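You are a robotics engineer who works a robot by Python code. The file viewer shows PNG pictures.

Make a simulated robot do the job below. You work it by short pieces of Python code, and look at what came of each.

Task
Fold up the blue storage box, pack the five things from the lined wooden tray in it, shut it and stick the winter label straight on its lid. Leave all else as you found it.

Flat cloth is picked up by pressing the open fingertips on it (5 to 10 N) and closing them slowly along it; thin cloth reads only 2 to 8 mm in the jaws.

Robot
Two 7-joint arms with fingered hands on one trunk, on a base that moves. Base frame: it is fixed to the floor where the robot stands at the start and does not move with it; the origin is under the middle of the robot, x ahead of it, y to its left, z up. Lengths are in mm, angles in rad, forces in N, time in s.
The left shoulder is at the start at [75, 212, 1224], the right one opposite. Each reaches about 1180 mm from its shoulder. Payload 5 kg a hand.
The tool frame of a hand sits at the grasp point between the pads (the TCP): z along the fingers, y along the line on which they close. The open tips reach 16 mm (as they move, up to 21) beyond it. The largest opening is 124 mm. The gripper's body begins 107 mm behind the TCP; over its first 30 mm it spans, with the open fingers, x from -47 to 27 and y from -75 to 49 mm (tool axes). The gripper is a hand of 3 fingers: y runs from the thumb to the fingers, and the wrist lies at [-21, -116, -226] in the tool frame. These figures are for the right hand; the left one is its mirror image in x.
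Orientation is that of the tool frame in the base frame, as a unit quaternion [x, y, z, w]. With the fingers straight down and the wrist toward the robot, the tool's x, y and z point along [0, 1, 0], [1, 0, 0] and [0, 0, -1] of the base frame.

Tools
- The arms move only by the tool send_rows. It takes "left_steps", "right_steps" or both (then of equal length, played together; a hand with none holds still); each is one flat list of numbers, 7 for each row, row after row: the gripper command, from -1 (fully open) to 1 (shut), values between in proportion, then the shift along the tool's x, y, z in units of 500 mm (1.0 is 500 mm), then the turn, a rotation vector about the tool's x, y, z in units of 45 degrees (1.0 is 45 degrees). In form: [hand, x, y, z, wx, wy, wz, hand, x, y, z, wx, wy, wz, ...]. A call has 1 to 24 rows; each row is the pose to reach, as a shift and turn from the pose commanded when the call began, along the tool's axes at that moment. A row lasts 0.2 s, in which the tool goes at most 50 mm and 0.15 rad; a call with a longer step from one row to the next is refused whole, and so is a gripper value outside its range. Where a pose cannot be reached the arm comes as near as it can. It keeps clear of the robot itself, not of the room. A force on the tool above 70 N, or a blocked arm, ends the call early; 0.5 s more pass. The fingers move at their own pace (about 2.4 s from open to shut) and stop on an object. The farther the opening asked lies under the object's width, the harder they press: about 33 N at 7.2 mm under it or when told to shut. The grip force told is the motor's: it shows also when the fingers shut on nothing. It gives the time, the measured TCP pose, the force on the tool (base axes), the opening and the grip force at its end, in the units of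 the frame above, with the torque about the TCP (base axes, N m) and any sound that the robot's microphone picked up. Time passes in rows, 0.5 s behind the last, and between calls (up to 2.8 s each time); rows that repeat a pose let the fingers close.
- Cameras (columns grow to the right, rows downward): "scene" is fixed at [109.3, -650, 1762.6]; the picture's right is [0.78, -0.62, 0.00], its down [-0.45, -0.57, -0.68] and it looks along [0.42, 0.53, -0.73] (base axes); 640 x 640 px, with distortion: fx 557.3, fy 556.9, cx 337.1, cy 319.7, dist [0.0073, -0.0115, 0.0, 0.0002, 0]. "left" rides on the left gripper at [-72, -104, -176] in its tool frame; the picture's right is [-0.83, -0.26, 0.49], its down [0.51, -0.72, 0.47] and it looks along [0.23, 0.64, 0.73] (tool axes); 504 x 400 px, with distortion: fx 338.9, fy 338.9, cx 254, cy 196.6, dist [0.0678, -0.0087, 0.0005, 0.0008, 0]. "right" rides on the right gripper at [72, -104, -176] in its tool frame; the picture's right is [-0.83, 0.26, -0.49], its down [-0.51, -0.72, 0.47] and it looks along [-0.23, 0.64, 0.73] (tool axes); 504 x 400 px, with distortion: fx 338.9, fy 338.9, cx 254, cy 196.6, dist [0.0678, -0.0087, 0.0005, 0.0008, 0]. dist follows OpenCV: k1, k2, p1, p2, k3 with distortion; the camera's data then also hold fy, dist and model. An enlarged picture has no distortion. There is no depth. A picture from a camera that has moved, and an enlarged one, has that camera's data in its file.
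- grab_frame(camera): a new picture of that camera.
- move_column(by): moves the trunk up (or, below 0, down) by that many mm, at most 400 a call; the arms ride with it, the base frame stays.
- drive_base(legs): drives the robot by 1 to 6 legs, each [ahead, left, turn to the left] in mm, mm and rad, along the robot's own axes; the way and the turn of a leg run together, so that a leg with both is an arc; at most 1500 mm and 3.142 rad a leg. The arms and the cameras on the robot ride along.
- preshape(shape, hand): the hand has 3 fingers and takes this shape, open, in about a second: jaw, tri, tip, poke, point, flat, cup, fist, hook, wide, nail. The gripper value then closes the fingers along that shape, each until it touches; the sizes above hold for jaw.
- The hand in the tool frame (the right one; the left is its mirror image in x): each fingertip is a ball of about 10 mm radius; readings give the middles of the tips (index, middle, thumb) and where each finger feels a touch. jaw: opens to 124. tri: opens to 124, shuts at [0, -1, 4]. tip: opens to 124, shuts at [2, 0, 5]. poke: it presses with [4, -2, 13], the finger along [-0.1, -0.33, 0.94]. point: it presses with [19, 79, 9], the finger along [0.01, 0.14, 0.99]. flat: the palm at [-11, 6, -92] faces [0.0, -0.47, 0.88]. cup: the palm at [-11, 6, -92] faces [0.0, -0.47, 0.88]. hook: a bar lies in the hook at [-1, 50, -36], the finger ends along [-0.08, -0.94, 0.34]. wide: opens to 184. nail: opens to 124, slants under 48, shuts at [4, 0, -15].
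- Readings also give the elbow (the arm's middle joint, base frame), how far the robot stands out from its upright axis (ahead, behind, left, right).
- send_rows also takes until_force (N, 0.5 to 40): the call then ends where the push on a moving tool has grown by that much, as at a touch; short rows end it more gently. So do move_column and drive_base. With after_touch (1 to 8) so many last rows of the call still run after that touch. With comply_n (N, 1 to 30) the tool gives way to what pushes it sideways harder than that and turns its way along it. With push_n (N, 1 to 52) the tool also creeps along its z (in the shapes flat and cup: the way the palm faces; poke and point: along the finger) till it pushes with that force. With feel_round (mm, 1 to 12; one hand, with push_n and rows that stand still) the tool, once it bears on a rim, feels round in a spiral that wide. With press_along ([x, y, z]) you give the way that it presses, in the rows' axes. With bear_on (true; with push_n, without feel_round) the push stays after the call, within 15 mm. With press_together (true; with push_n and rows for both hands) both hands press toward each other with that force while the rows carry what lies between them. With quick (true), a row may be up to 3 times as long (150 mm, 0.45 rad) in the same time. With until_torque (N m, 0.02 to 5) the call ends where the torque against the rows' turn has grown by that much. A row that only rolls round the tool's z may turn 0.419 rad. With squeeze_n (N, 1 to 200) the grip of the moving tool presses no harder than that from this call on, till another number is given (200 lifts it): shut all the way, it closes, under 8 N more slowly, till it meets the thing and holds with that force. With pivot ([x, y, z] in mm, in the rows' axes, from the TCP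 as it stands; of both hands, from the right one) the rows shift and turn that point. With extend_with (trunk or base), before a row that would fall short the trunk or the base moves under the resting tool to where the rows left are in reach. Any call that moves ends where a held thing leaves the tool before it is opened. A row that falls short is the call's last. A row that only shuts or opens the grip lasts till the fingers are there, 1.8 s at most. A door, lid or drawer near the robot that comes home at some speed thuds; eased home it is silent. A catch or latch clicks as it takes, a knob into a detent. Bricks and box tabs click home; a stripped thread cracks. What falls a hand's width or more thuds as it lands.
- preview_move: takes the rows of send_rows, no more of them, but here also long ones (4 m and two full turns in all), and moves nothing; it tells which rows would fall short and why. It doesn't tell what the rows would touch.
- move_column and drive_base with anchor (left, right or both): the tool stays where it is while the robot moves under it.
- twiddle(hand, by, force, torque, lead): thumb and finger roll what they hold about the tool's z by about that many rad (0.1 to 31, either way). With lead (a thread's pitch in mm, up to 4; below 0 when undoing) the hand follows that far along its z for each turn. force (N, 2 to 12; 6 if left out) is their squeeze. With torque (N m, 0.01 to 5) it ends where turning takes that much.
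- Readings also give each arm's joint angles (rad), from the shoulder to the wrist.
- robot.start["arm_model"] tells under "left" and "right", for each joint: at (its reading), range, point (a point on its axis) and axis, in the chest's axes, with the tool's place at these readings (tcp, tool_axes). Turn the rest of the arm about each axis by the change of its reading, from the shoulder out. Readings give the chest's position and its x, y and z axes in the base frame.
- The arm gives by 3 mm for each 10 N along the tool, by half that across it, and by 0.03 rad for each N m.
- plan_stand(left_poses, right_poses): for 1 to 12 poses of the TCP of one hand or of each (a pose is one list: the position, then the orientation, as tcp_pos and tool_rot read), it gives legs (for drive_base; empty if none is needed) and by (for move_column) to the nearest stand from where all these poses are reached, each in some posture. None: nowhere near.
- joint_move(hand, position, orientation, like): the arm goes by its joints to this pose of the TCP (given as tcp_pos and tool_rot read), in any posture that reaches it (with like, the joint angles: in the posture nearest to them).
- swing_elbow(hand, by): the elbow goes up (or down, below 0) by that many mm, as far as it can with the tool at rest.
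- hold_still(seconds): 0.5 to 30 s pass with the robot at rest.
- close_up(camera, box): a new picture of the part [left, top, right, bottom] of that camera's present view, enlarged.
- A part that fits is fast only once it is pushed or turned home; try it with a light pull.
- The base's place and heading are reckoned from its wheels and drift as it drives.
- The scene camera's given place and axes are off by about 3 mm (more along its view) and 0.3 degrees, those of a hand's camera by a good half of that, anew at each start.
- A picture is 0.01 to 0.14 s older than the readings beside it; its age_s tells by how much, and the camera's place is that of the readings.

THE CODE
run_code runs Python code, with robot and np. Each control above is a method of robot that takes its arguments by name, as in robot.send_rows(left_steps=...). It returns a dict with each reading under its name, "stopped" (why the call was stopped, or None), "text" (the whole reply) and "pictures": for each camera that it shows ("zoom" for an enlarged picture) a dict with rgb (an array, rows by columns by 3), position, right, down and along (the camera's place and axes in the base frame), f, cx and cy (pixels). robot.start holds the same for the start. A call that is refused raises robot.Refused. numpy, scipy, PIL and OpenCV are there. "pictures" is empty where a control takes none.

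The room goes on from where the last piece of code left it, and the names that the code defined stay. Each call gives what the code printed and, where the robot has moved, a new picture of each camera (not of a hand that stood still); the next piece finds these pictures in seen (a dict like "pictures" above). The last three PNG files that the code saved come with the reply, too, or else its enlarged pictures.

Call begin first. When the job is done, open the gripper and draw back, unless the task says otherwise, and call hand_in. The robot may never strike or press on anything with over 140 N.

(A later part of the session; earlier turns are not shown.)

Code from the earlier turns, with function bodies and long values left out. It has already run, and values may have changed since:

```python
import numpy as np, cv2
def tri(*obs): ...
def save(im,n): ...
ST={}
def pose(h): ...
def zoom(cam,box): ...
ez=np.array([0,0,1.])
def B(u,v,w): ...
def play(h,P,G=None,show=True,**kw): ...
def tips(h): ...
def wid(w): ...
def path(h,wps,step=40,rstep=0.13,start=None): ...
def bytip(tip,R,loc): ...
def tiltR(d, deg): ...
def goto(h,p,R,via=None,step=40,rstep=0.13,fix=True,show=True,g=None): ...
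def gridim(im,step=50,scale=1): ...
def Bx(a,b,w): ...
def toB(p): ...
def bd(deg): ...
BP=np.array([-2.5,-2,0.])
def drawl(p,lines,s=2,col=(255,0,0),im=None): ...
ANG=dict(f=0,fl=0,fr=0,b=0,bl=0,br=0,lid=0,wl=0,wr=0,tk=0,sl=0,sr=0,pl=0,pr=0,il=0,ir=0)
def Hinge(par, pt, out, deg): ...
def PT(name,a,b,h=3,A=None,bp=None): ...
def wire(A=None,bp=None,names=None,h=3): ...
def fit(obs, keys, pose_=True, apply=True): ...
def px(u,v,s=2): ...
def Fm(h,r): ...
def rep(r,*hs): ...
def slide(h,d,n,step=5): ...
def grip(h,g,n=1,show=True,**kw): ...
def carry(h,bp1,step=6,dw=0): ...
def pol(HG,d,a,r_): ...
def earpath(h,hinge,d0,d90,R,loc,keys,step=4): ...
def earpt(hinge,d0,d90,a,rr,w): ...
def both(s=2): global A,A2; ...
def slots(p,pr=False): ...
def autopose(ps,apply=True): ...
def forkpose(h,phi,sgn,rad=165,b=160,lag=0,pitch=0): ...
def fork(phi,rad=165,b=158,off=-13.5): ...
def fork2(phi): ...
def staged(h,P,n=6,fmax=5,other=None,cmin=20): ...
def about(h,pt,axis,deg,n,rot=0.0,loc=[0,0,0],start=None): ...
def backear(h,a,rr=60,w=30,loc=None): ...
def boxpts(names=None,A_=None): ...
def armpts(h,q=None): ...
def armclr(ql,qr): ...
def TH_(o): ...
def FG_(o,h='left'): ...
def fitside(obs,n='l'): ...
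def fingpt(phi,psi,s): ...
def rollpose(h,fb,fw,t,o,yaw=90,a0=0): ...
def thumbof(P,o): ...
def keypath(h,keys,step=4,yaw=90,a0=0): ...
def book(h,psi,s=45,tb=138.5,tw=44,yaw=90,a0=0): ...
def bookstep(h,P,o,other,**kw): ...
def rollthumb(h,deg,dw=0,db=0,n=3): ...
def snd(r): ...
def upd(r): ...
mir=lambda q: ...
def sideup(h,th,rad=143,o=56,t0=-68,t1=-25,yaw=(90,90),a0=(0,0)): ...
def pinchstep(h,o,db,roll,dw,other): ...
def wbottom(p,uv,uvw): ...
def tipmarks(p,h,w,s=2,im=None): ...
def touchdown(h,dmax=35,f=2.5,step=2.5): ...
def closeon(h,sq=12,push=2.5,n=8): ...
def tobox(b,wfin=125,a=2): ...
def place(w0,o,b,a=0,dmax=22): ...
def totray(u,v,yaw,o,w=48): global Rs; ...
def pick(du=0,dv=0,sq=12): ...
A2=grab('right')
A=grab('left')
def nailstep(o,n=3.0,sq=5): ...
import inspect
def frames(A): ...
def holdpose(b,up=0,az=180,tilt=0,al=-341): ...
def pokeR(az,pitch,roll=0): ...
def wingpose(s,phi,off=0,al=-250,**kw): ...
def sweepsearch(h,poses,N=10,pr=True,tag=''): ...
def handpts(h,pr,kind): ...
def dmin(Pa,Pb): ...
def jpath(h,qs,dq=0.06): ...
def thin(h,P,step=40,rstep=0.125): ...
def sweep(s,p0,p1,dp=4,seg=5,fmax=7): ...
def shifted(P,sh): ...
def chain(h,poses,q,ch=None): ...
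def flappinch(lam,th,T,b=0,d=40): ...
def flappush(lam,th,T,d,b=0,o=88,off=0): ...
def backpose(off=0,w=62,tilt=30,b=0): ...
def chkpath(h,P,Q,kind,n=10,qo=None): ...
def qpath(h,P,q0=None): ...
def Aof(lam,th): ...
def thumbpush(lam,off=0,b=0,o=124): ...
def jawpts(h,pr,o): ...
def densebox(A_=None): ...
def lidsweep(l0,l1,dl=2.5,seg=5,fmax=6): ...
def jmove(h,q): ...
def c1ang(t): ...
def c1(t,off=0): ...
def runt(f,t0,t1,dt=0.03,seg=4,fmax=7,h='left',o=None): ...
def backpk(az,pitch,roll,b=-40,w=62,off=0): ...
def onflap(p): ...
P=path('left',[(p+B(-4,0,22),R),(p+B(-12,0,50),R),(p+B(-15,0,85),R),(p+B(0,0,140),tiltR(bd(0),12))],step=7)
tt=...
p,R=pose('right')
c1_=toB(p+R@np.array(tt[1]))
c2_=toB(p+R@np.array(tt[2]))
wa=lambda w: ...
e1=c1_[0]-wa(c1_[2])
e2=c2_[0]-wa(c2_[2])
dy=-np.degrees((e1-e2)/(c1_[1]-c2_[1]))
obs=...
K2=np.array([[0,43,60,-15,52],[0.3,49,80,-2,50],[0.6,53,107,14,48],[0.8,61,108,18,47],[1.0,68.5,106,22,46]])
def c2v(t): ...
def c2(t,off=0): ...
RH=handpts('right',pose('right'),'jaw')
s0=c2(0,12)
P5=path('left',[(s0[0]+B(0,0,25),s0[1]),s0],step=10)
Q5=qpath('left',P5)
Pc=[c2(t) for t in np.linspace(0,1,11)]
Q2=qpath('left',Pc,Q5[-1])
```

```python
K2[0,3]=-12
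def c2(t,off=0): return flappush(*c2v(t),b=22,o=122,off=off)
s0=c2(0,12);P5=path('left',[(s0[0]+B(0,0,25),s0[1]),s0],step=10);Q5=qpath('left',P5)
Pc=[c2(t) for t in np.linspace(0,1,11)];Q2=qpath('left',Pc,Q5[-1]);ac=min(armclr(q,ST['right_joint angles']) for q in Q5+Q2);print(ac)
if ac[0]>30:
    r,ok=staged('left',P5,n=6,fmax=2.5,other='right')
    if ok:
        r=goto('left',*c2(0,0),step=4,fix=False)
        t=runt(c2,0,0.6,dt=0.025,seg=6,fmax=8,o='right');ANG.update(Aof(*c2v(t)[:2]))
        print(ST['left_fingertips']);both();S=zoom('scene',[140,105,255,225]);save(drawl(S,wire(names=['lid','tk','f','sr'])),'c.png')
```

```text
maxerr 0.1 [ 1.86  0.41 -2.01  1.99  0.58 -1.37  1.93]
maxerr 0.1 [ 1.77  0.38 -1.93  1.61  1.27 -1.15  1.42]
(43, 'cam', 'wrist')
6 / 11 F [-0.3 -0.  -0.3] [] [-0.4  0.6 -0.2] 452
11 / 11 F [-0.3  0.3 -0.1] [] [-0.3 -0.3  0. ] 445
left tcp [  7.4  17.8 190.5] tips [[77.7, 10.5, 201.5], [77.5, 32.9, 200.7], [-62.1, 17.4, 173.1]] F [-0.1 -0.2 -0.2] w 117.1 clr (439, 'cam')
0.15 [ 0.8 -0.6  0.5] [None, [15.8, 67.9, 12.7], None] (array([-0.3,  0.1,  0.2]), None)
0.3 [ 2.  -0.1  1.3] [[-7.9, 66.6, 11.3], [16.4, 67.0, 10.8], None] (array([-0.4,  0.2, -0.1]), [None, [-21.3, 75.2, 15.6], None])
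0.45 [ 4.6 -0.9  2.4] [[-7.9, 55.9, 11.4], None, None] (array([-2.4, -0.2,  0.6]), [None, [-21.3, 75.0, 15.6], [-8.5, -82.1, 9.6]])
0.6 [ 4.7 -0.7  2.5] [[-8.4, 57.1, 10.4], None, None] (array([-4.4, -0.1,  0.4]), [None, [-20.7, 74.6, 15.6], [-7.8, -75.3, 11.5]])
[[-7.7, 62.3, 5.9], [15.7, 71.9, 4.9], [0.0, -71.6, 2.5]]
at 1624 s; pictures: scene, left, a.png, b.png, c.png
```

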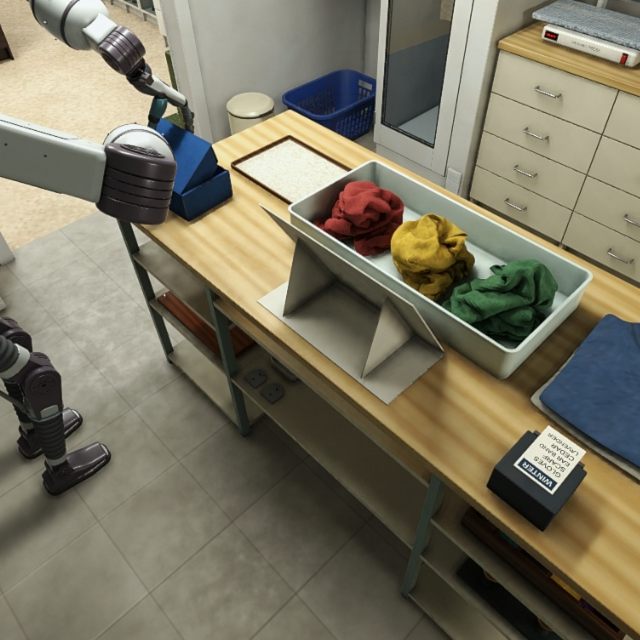

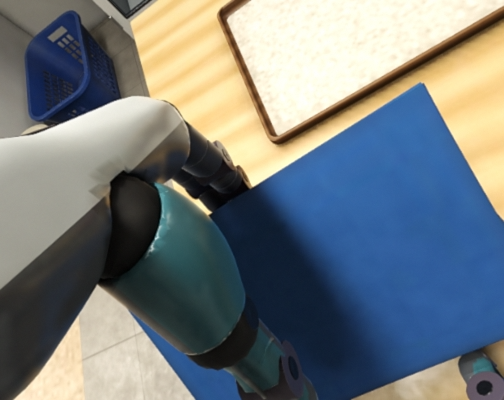

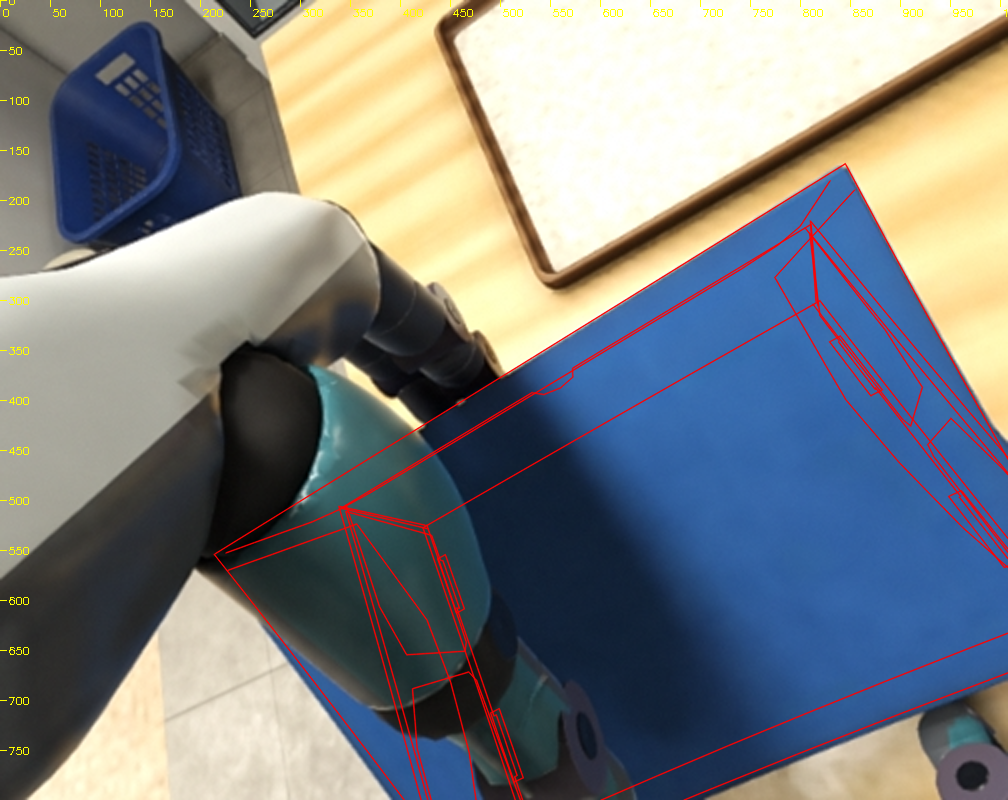

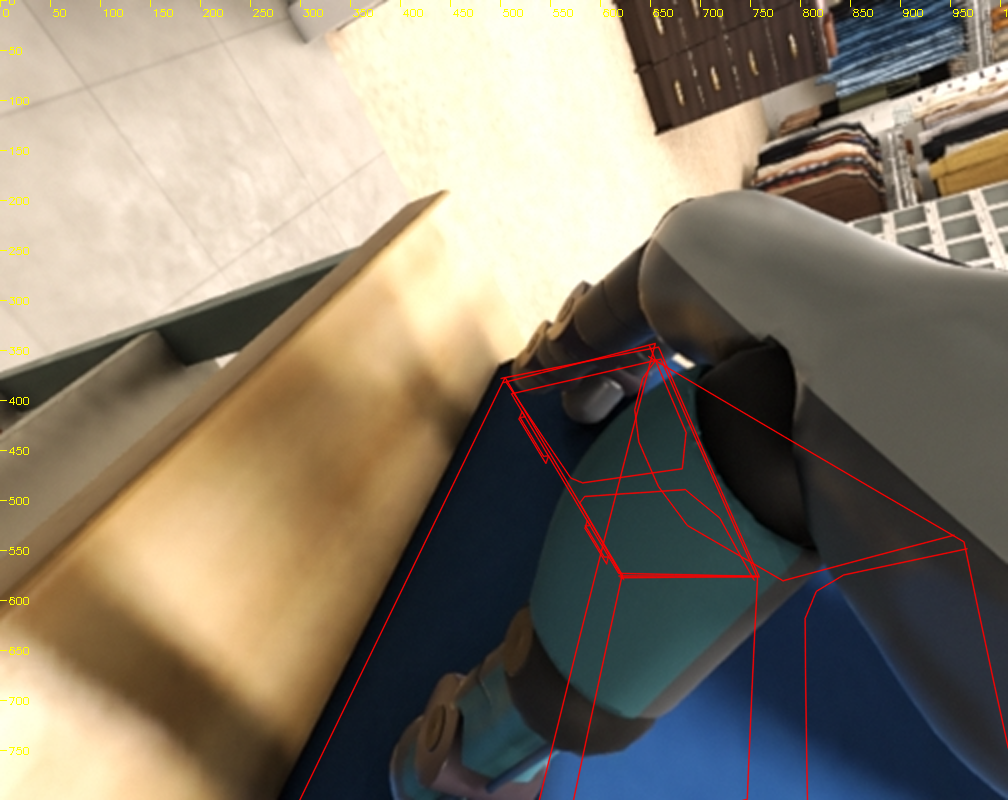

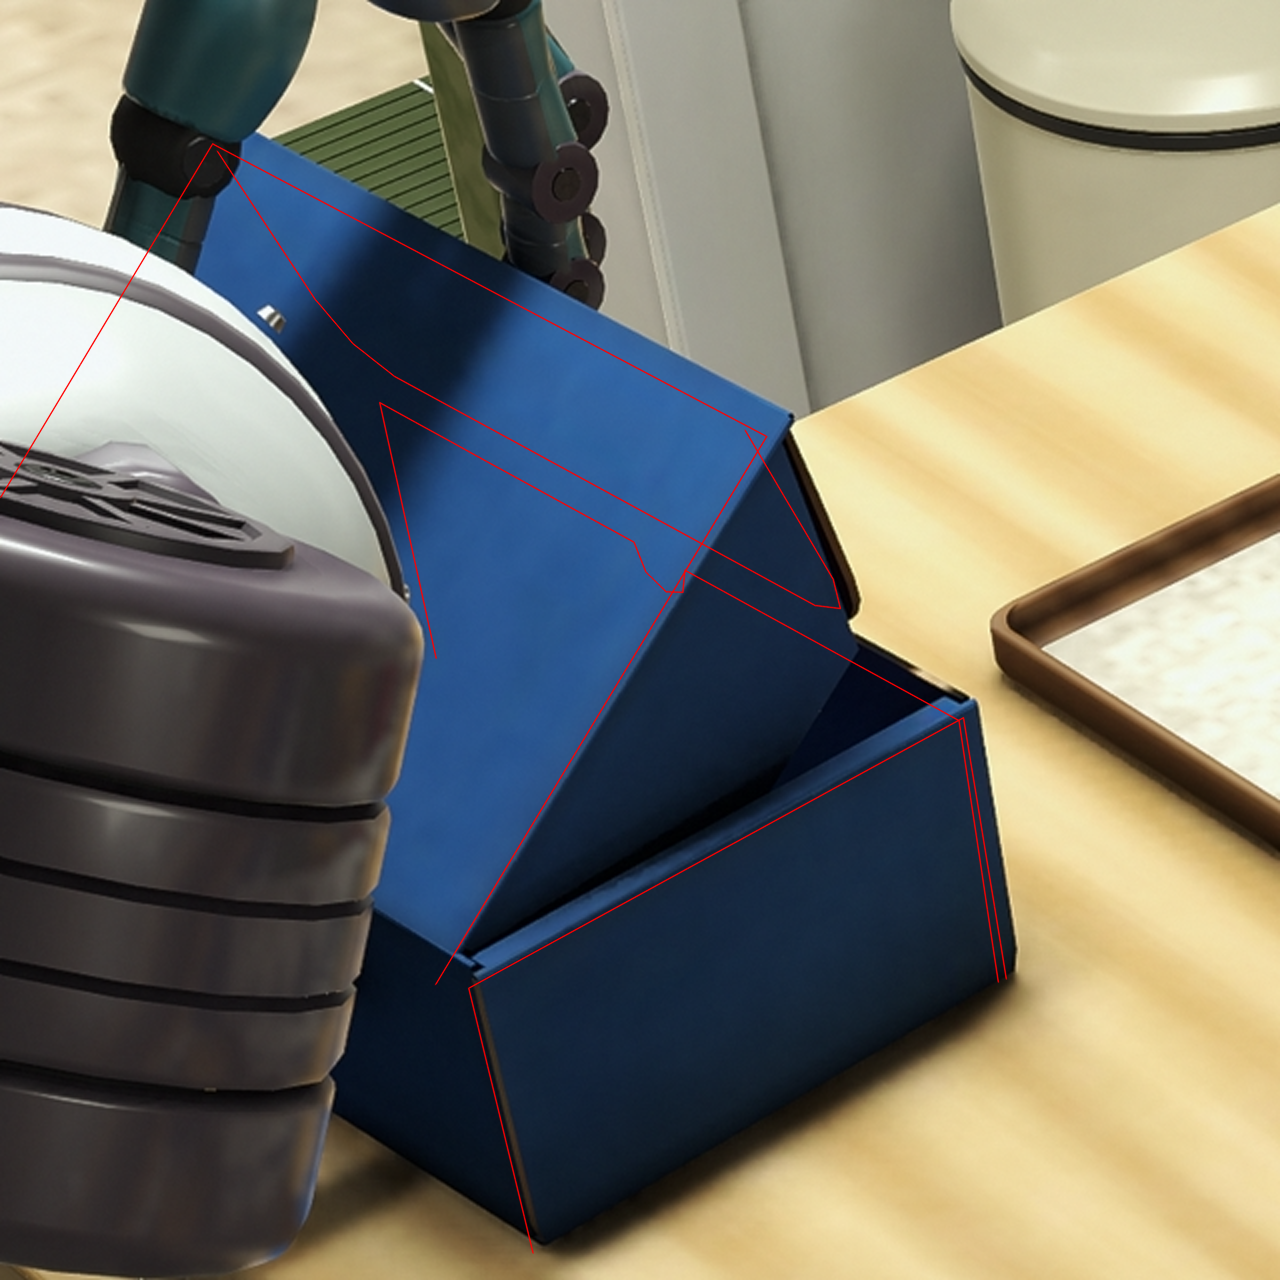

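```python
K2[3,2]=104;K2[4,2]=101
t=runt(c2,0.6,1.0,dt=0.025,seg=4,fmax=8,o='right');ANG.update(Aof(c2v(t)[0],108))
print(ST['left_fingertips'],toB(tips('left')).round(1));S=zoom('scene',[140,105,255,225]);save(drawl(S,wire(names=['lid','tk','f','sr'])),'c.png')
```

```text
0.7 [3.5 0.2 1.6] [[-8.5, 55.1, 8.7], None, None] (array([-4.2, -0.5, -0.2]), [None, [-20.9, 75.3, 16.1], [-6.9, -73.7, 12.1]])
0.8 [2.5 0.2 1.9] [[-8.4, 55.3, 10.9], None, None] (array([-4.1,  0.2,  0.7]), [None, [-20.4, 75.4, 15.4], [-7.2, -73.7, 12.6]])
0.9 [2.2 0.1 1.3] [[-7.6, 54.6, 9.9], None, None] (array([-3.4, -0.4,  0.8]), [None, [-22.0, 75.4, 15.9], [-7.5, -74.0, 11.9]])
1.0 [ 2.2 -0.4  1.1] [[-8.7, 56.3, 10.3], None, None] (array([-2.8, -0.3, -0.5]), [None, [-22.2, 75.1, 16.4], [-7.3, -73.4, 12.0]])
[[-8.4, 62.9, 6.4], [15.7, 71.9, 4.9], [0.0, -71.6, 2.5]] [[ 75.   10.8 101.1]
 [ 83.9  34.9  99.3]
 [-48.4  19.3 154.8]]
at 1632 s; pictures: scene, left, c.png
```

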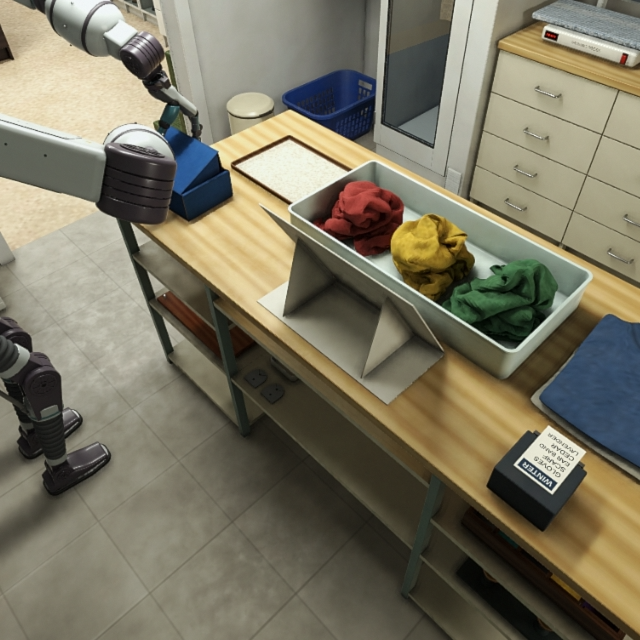

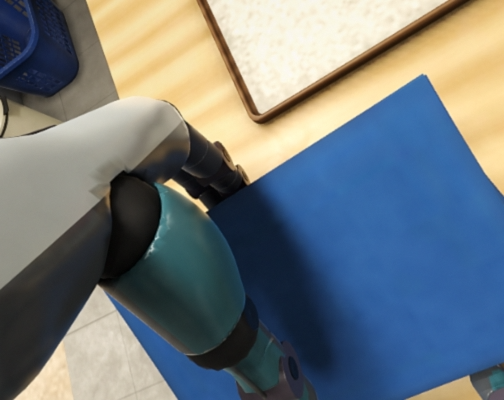

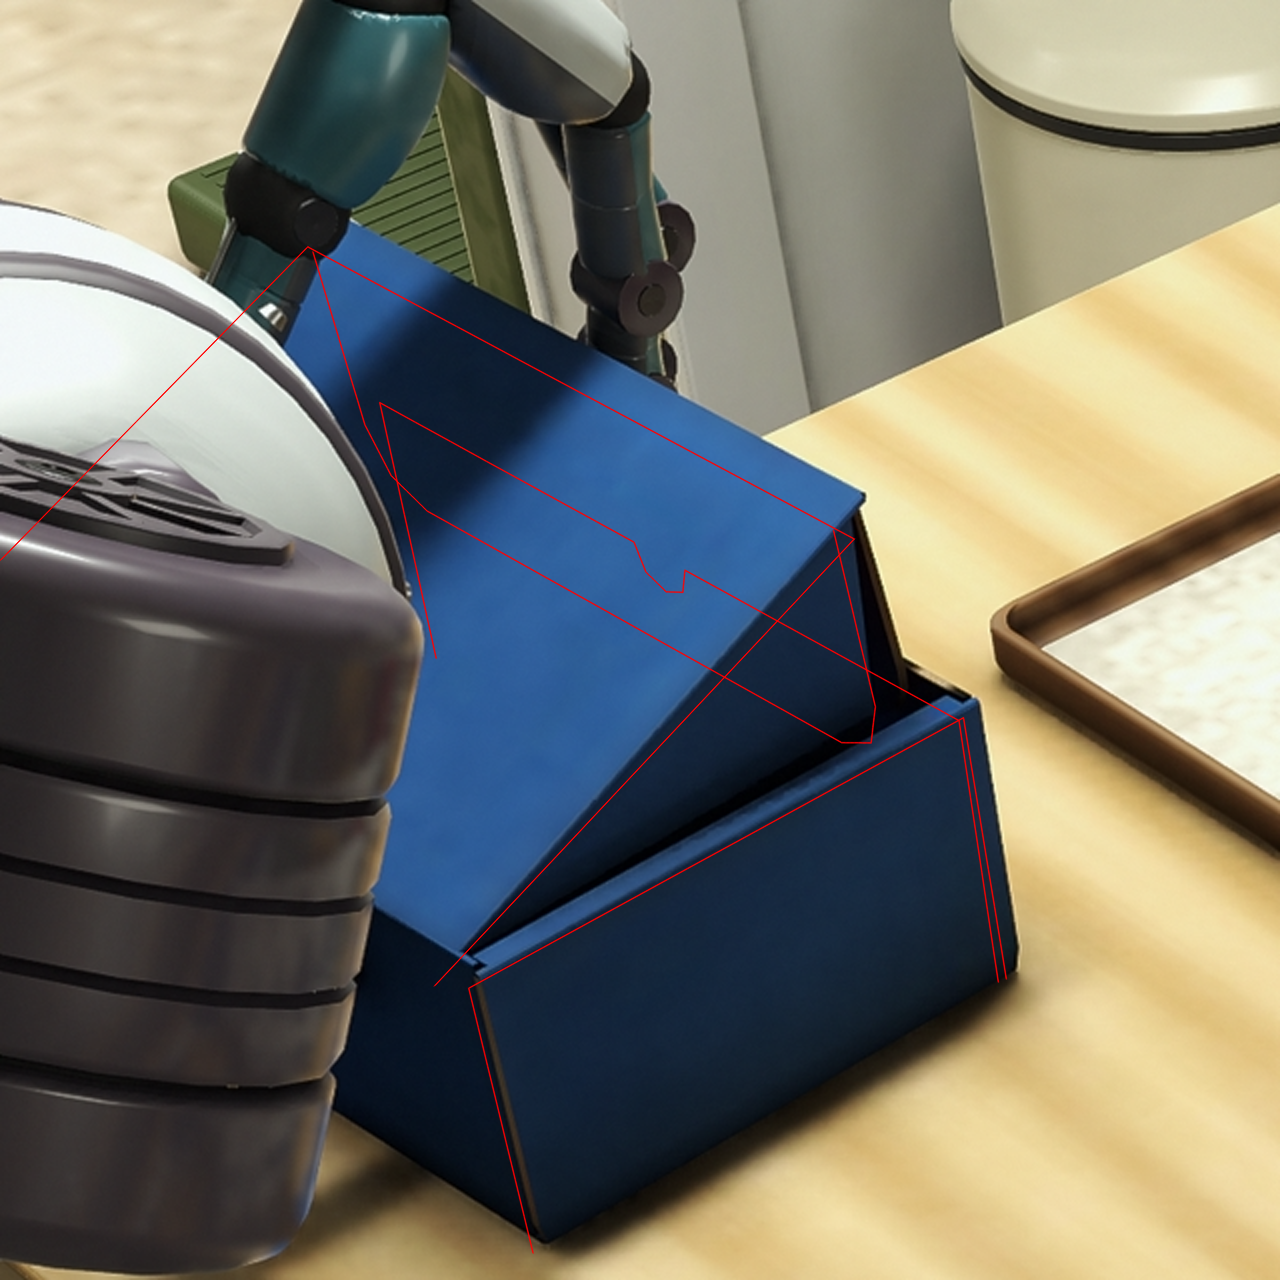

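```python
p,R=pose('left');loc=np.array([4,66,5.5]);tip=p+R@loc
P=[bytip(tip+B(1.0*t,0,-2.5*t),tiltR(bd(0),22-17*t),loc) for t in np.linspace(0.125,1,8)]
r=play('left',P+[P[-1]]*2,show=False);rep(r,'left');print(Fm('right',r))
S=zoom('scene',[170,130,245,205]);save(drawl(S,wire(names=['lid','tk','f','sr'])),'a.png')
if np.linalg.norm(Fm('left',r))<7:
    p,R=pose('left');P=path('left',[(p+bd(0)*14,R)],step=2)
    r=play('left',P+[P[-1]]*3,show=False);rep(r,'left');print(Fm('right',r))
    S=zoom('scene',[170,130,245,205]);save(drawl(S,wire(names=['lid','tk','f','sr'])),'b.png')
```

```text
> left_touch: [[-11.9, 41.0, -43.7], -, -]
  > right_touch: [-, [-20.4, 74.8, 15.4], [-6.4, -81.8, 9.0]]
left tcp [ 14.3  17.9 110.1] tips [[84.3, 9.2, 100.0], [85.5, 33.6, 98.5], [-57.2, 17.8, 114.2]] F [2.7 0.2 1.8] w 123.0 clr (438, 'cam')
[-1.66  0.04  0.04]
  > left_touch: [[-8.9, 63.6, 7.3], [16.3, 64.8, 10.4], [-0.5, -67.8, 10.5]]
left tcp [ 26.3  16.5 108.8] tips [[96.6, 6.8, 97.6], [97.5, 31.8, 97.0], [-46.3, 16.8, 114.7]] F [-1.4  0.2  1.5] w 115.5 clr (440, 'cam')
[-0.2  -0.15  0.03]
at 1639 s; pictures: scene, right, left, a.png, b.png
```

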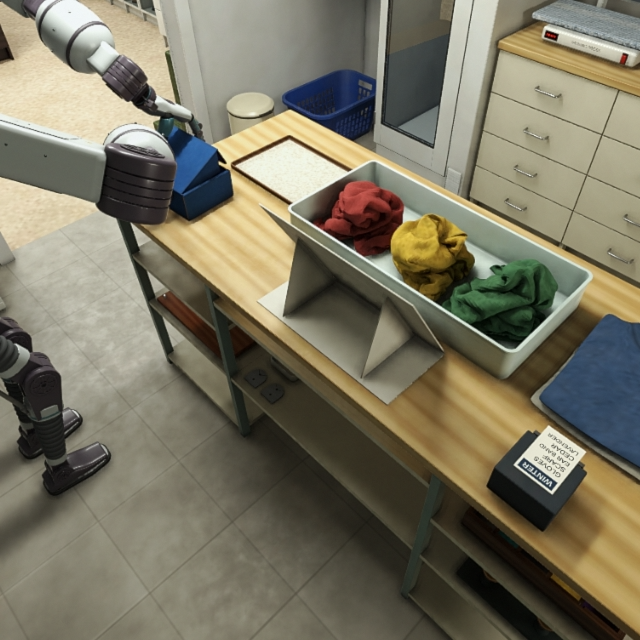

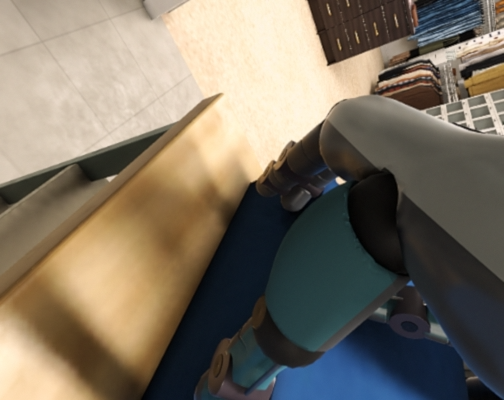

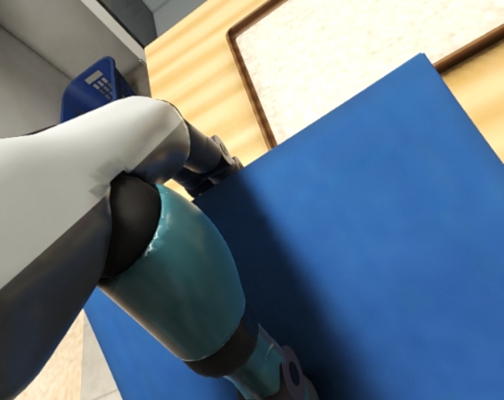

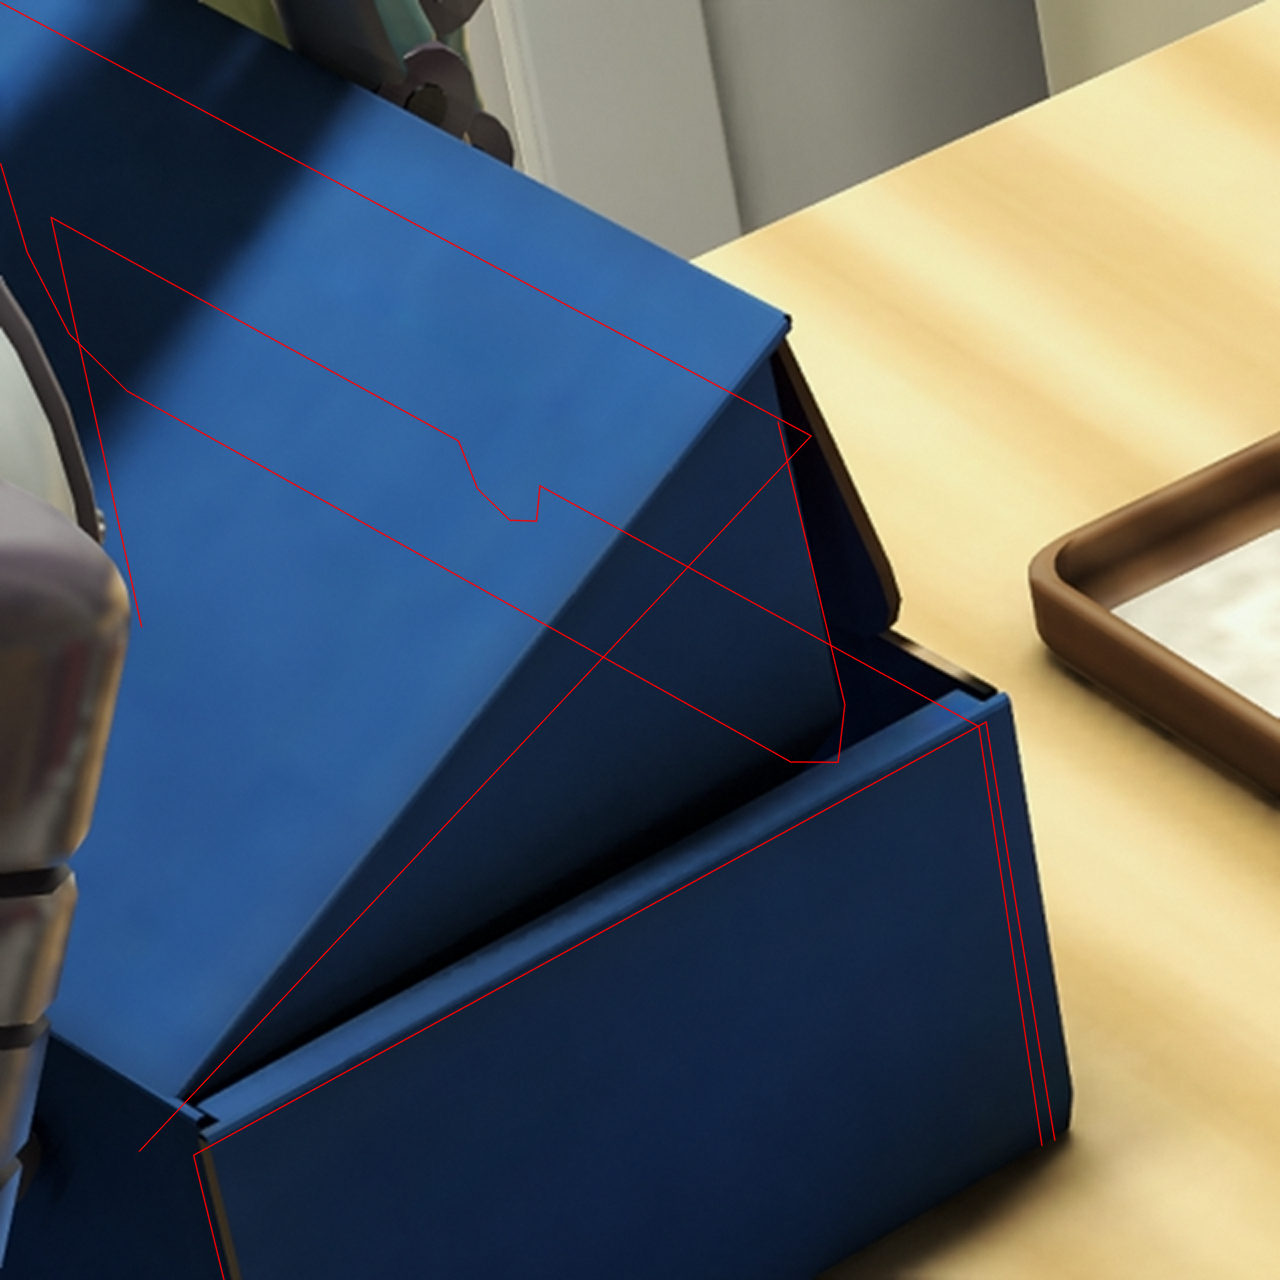

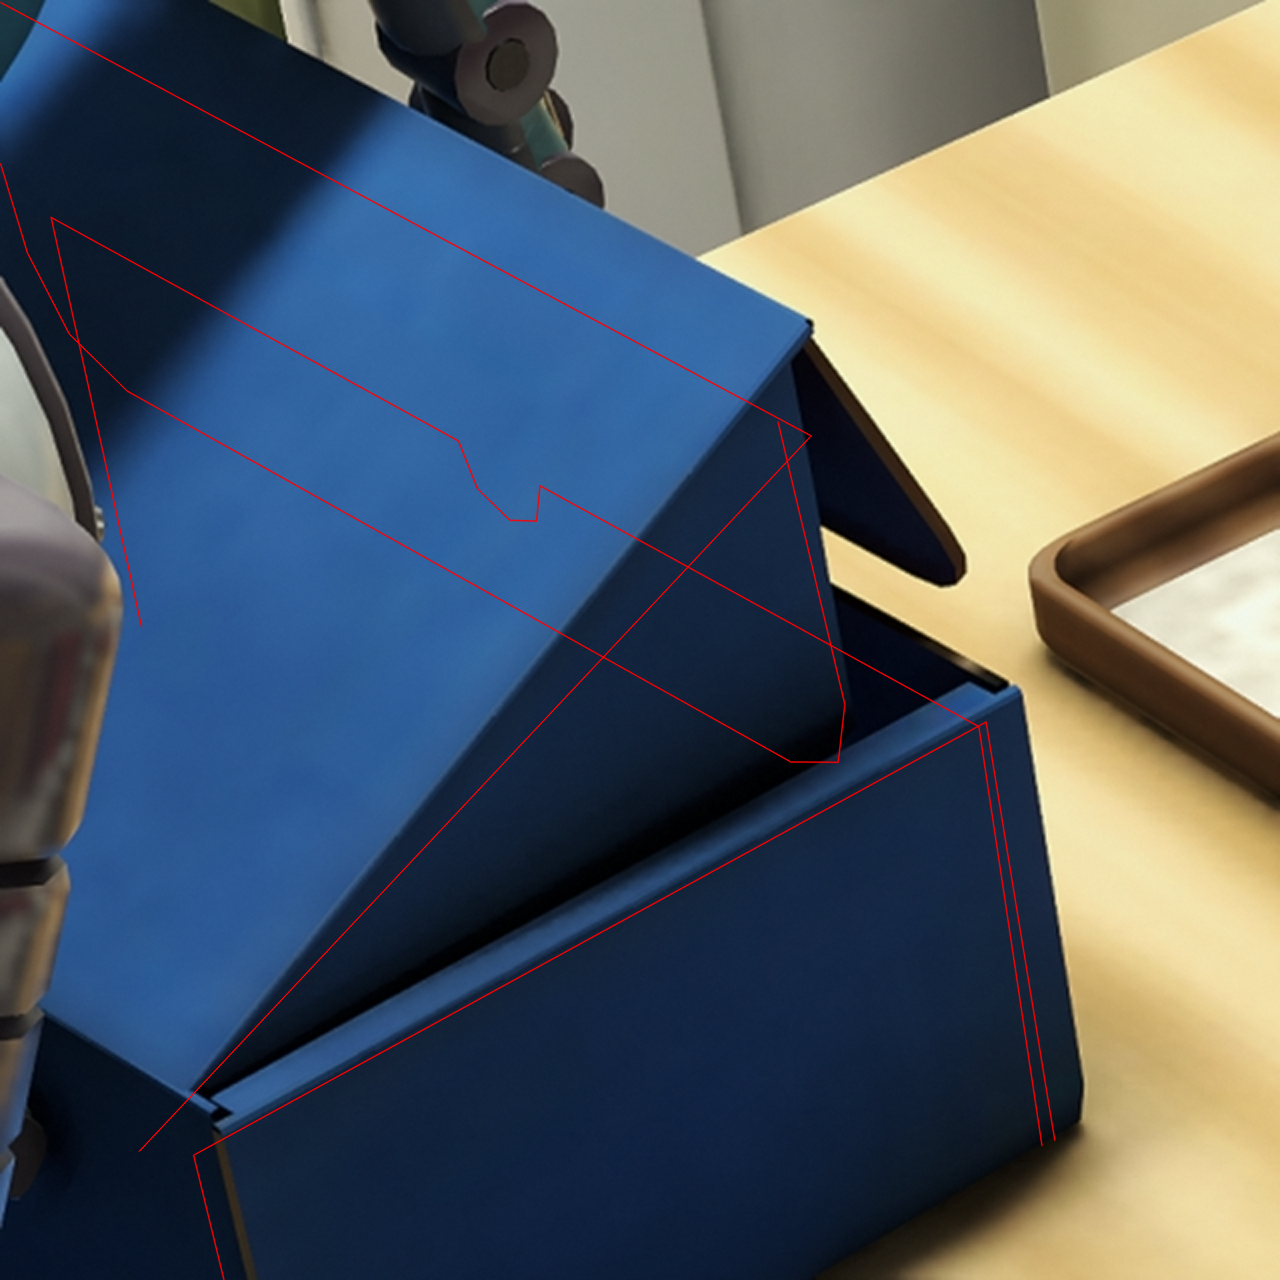

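```python
p,R=pose('left')
P=path('left',[(p+B(6,0,25),R),(p+B(12,0,85),tiltR(bd(0),5))],step=8)
r,ok=staged('left',P,n=12,fmax=3,other='right')
r=grip('left',wid(75),n=4,squeeze_n=10);print(ST['left_fingertips'])
BP0=BP.copy();BP[0]+=4;ANG.update(Aof(54,83));both()
S=zoom('scene',[170,130,245,205]);save(drawl(S,wire(names=['lid','tk','f','sr'],h=0)),'c.png')
```

```text
12 / 12 F [-0.3  0.1 -0.2] [] [ 0.1 -0.4  0.1] 454
left tcp [ 40.2  18.4 192.7] tips [[87.3, 9.3, 183.1], [87.1, 33.4, 184.7], [-8.3, 18.0, 192.1]] F [ 0.   0.1 -0.1] w 75.7 clr (454, 'cam')
  gf 0.1
[[-8.9, 47.8, 5.5], [15.2, 47.4, 4.0], [-0.6, -48.2, 4.8]]
at 1649 s; pictures: scene, left, a.png, b.png, c.png
```

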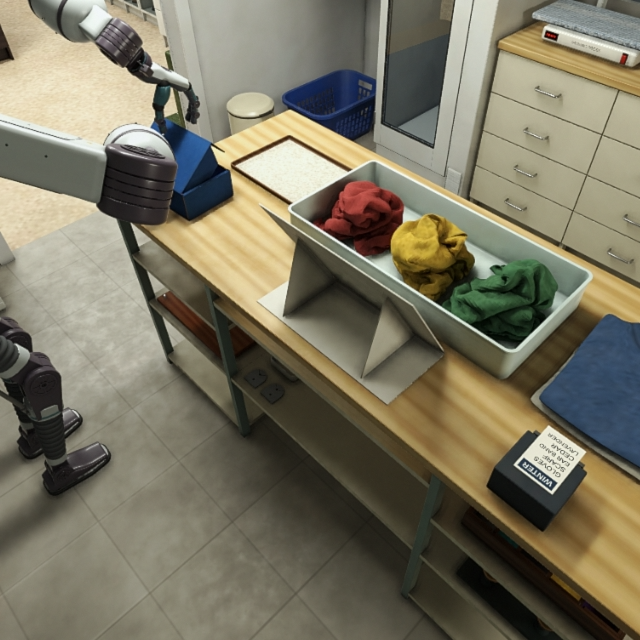

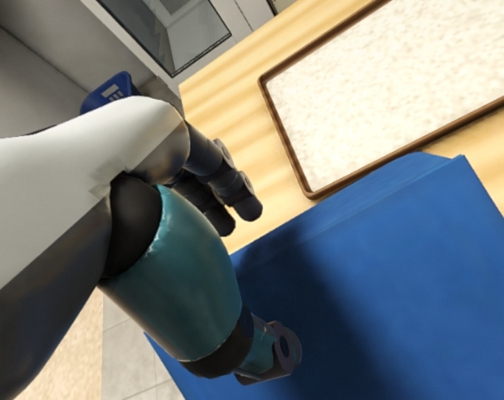

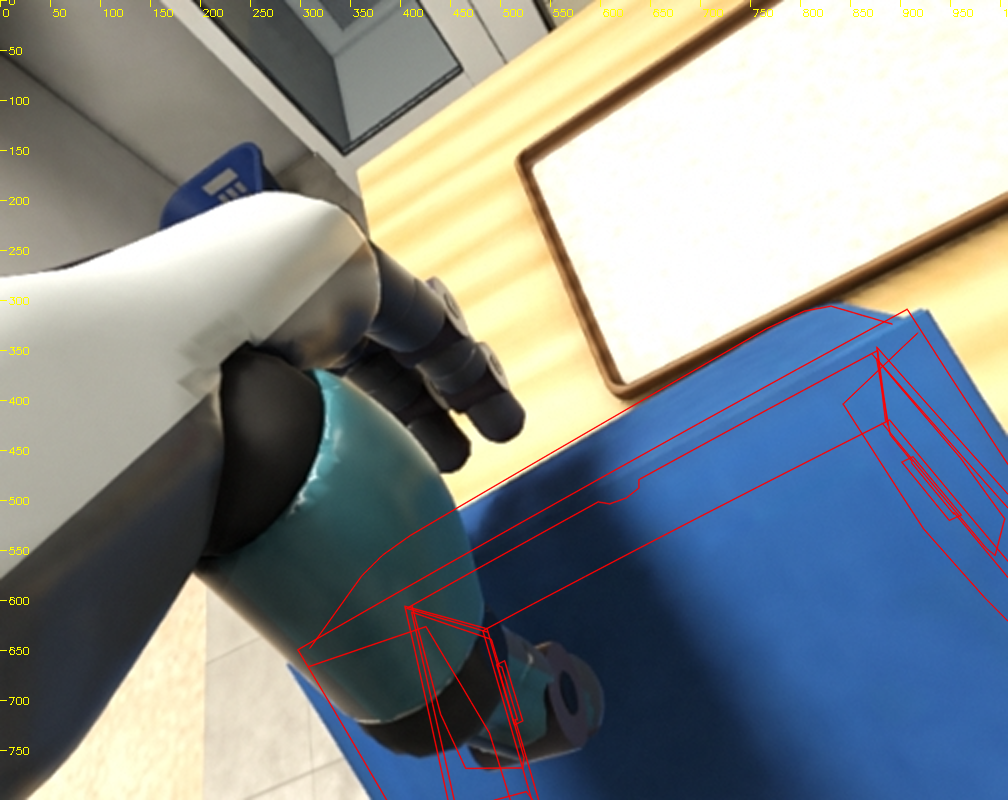

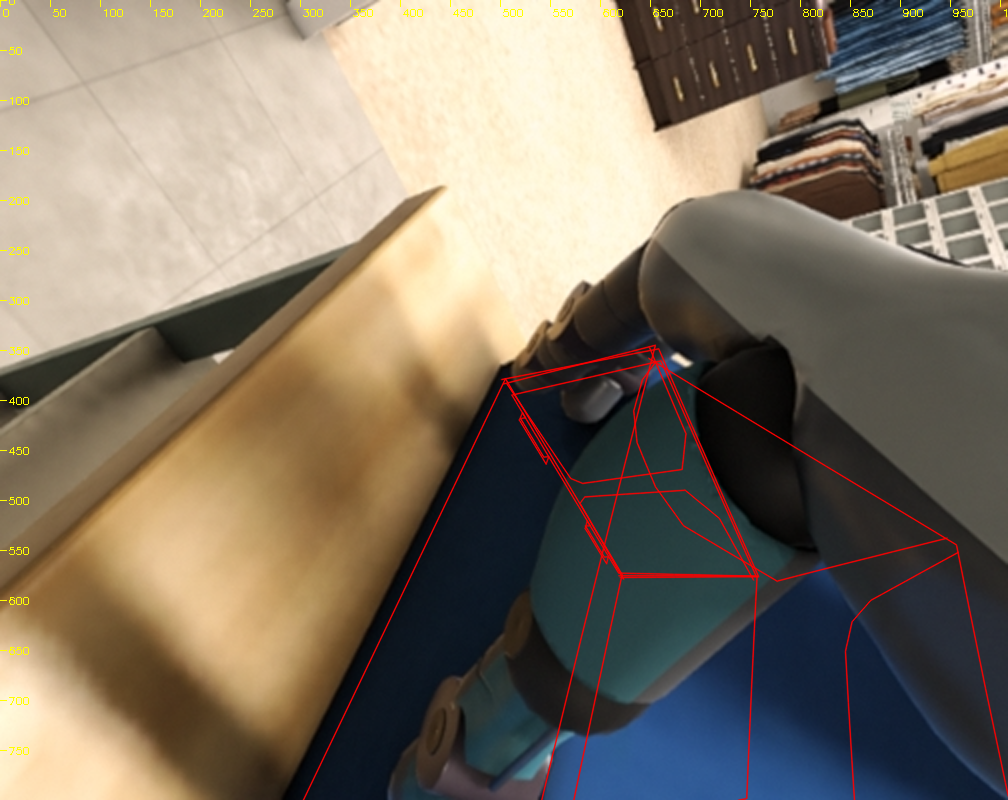

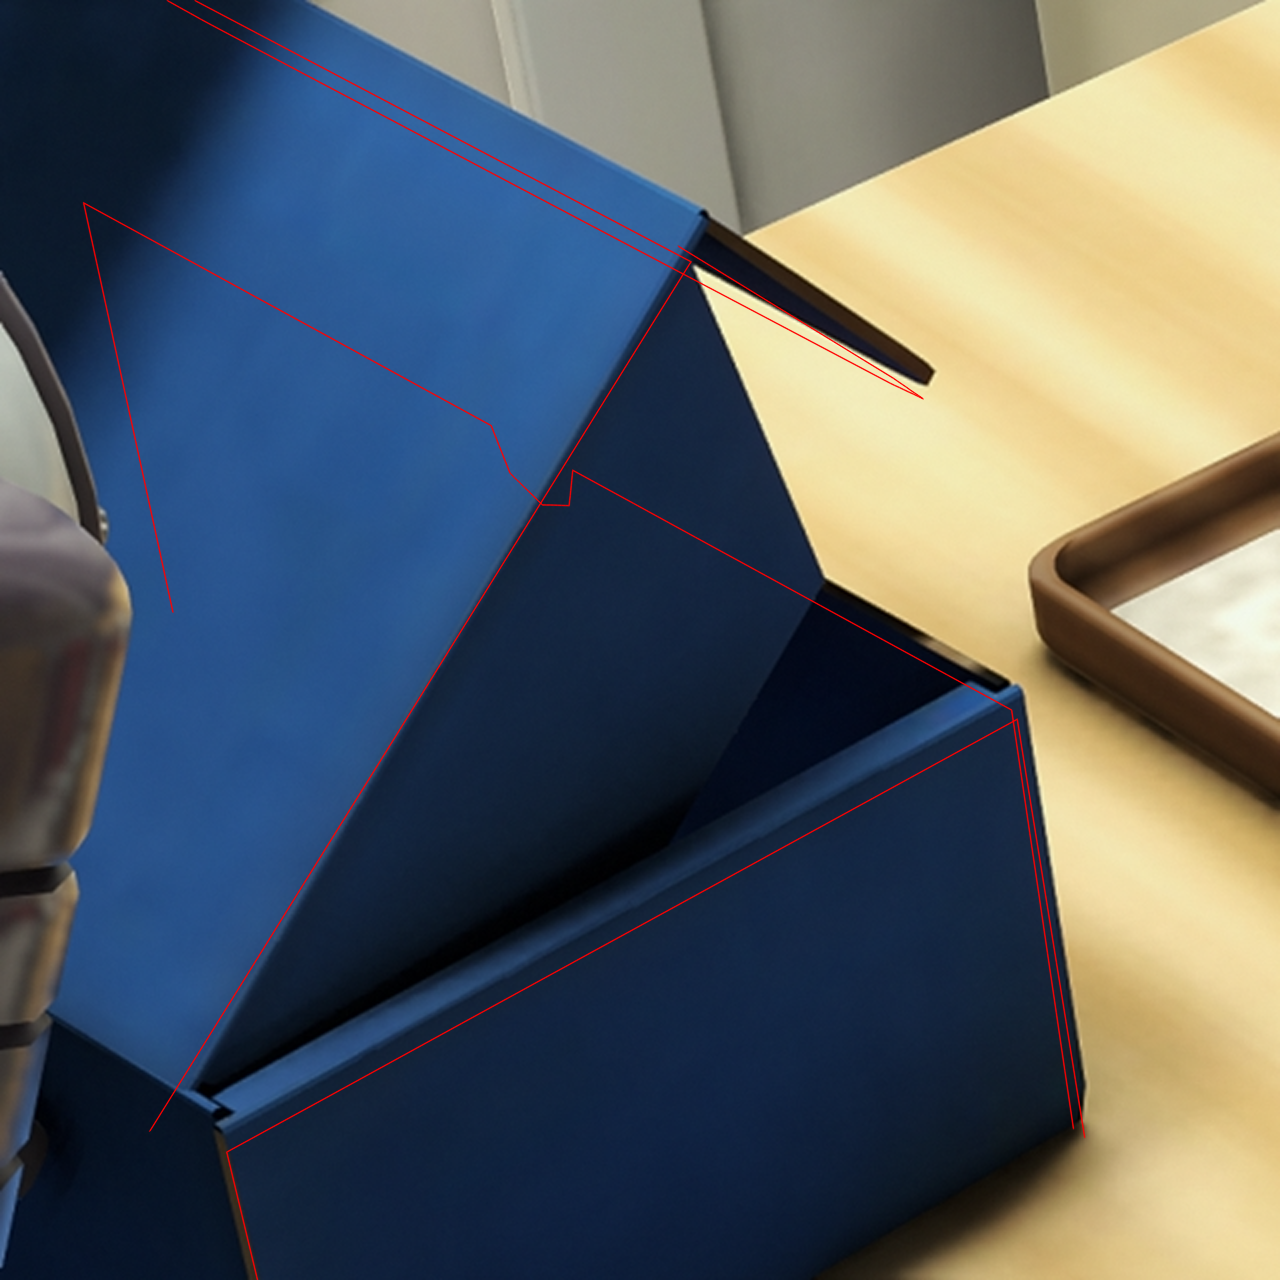

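```python
def onb(pic,uv,b,off=(0,0)):
    u,v=px(uv[0]-off[0],uv[1]-off[1]);d=pic['along']+np.array(pic['right'])*(u-pic['cx'])/pic['f']+np.array(pic['down'])*(v-pic['cy'])/pic['f']
    o=np.array(pic['position'],float);n=bd(90);t=(Bx(0,b,0)-o)@n/(d@n);return toB(o+t*d).round(1)
for k in ('along','right','down','position'): S[k]=np.array(S[k],float)
OFF=(-4,-12)
for n,uv,b in (('crease',(704,212),-115.5),('tip',(930,378),-100),('hinge',(186,1093),-115.5),('frontwall top',(1008,683),-124),('side top front',(1020,692),-128),('side top back',(224,1128),-128),('bottom front',(1080,1125),-128),('wing tip',(824,580),-103)):
    print(n,onb(S,uv,b,OFF))
print(toB(PT('lid',-326,-115.5,0)),toB(PT('tk',-400,-100,1.5)),toB(PT('lid',-164,-115.5,0)))
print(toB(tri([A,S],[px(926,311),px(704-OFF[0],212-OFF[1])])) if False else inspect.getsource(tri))
```

```text
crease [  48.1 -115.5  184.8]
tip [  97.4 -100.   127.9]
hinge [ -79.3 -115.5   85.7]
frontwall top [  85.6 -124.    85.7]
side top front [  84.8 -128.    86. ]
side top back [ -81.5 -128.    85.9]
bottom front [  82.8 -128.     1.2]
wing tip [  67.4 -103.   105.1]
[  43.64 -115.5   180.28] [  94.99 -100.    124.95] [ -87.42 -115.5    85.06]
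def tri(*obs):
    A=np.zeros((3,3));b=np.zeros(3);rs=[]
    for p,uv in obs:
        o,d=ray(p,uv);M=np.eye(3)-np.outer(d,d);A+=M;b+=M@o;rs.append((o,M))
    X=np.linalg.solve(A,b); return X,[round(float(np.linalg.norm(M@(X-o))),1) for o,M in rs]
at 1649 s; pictures: none, as the robot has not moved
```

```python
BP[:]=BP0;BP[0]+=1
K3=np.array([[0,52,85,4,37],[0.4,55,108,14,35],[0.7,65,108,16,34],[1.0,72.5,104,16,34]])
def c3v(t): return [np.interp(t,K3[:,0],K3[:,i]) for i in (1,2,3,4)]
def lead():
    f=np.array(ST['left_fingertips'][:2]);i=int(np.argmin(f[:,1]));return np.array([3.5,f[i,1],f[i,2]])
def c3(t,off=0):
    lam,th,T,d=c3v(t)
    return bytip(PT('tk',-326-d,20,-10-off,A=Aof(lam,th))+ez*1.0,tiltR(bd(0),T),lead())
s0=c3(0,10);P5=path('left',[s0],step=8)
r,ok=staged('left',P5,n=8,fmax=2.5,other='right')
if ok:
    r=goto('left',*c3(0,1),step=3,fix=False)
    t=runt(c3,0,0.4,dt=0.034,seg=3,fmax=10,o='right');ANG.update(Aof(*c3v(t)[:2]))
    print(ST['left_fingertips'],toB(tips('left')).round(1));S=zoom('scene',[170,130,245,205]);save(drawl(S,wire(names=['lid','tk','f','sr'],h=0)),'c.png')
```

```text
2 / 2 F [ 0.1 -0.1 -0.2] [] [ 0.1 -0.1 -0.4] 448
left tcp [ 29.4  16.1 173.1] tips [[76.6, 7.1, 164.2], [76.4, 31.2, 165.7], [-19.0, 15.6, 171.8]] F [-0.2  0.2  0.4] w 75.9 clr (448, 'cam')
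0.1 [0.7 0.2 0.8] [[-8.4, 40.7, 11.1], [14.8, 41.0, 11.1], None] (array([-0.2,  0.1, -0.3]), None)
0.2 [1.  0.1 1.3] [[-8.0, 41.3, 10.6], [15.6, 40.9, 11.3], None] (array([0.2, 0.2, 0. ]), None)
0.3 [1.4 0.7 1.2] [[-7.8, 40.4, 9.9], [15.3, 41.3, 10.9], None] (array([-0.4, -0.2,  0.2]), None)
0.4 [2.8 0.  1.6] [[-8.3, 40.9, 10.0], [16.2, 39.8, 9.8], None] (array([-1.8, -0.4,  0.2]), [None, [-20.5, 75.0, 15.8], None])
[[-8.6, 47.5, 6.0], [15.1, 46.6, 4.1], [0.2, -49.2, 3.8]] [[ 65.6  11.3 146.1]
 [ 65.3  35.  148. ]
 [-27.6  20.9 171.7]]
at 1657 s; pictures: scene, left, c.png
```

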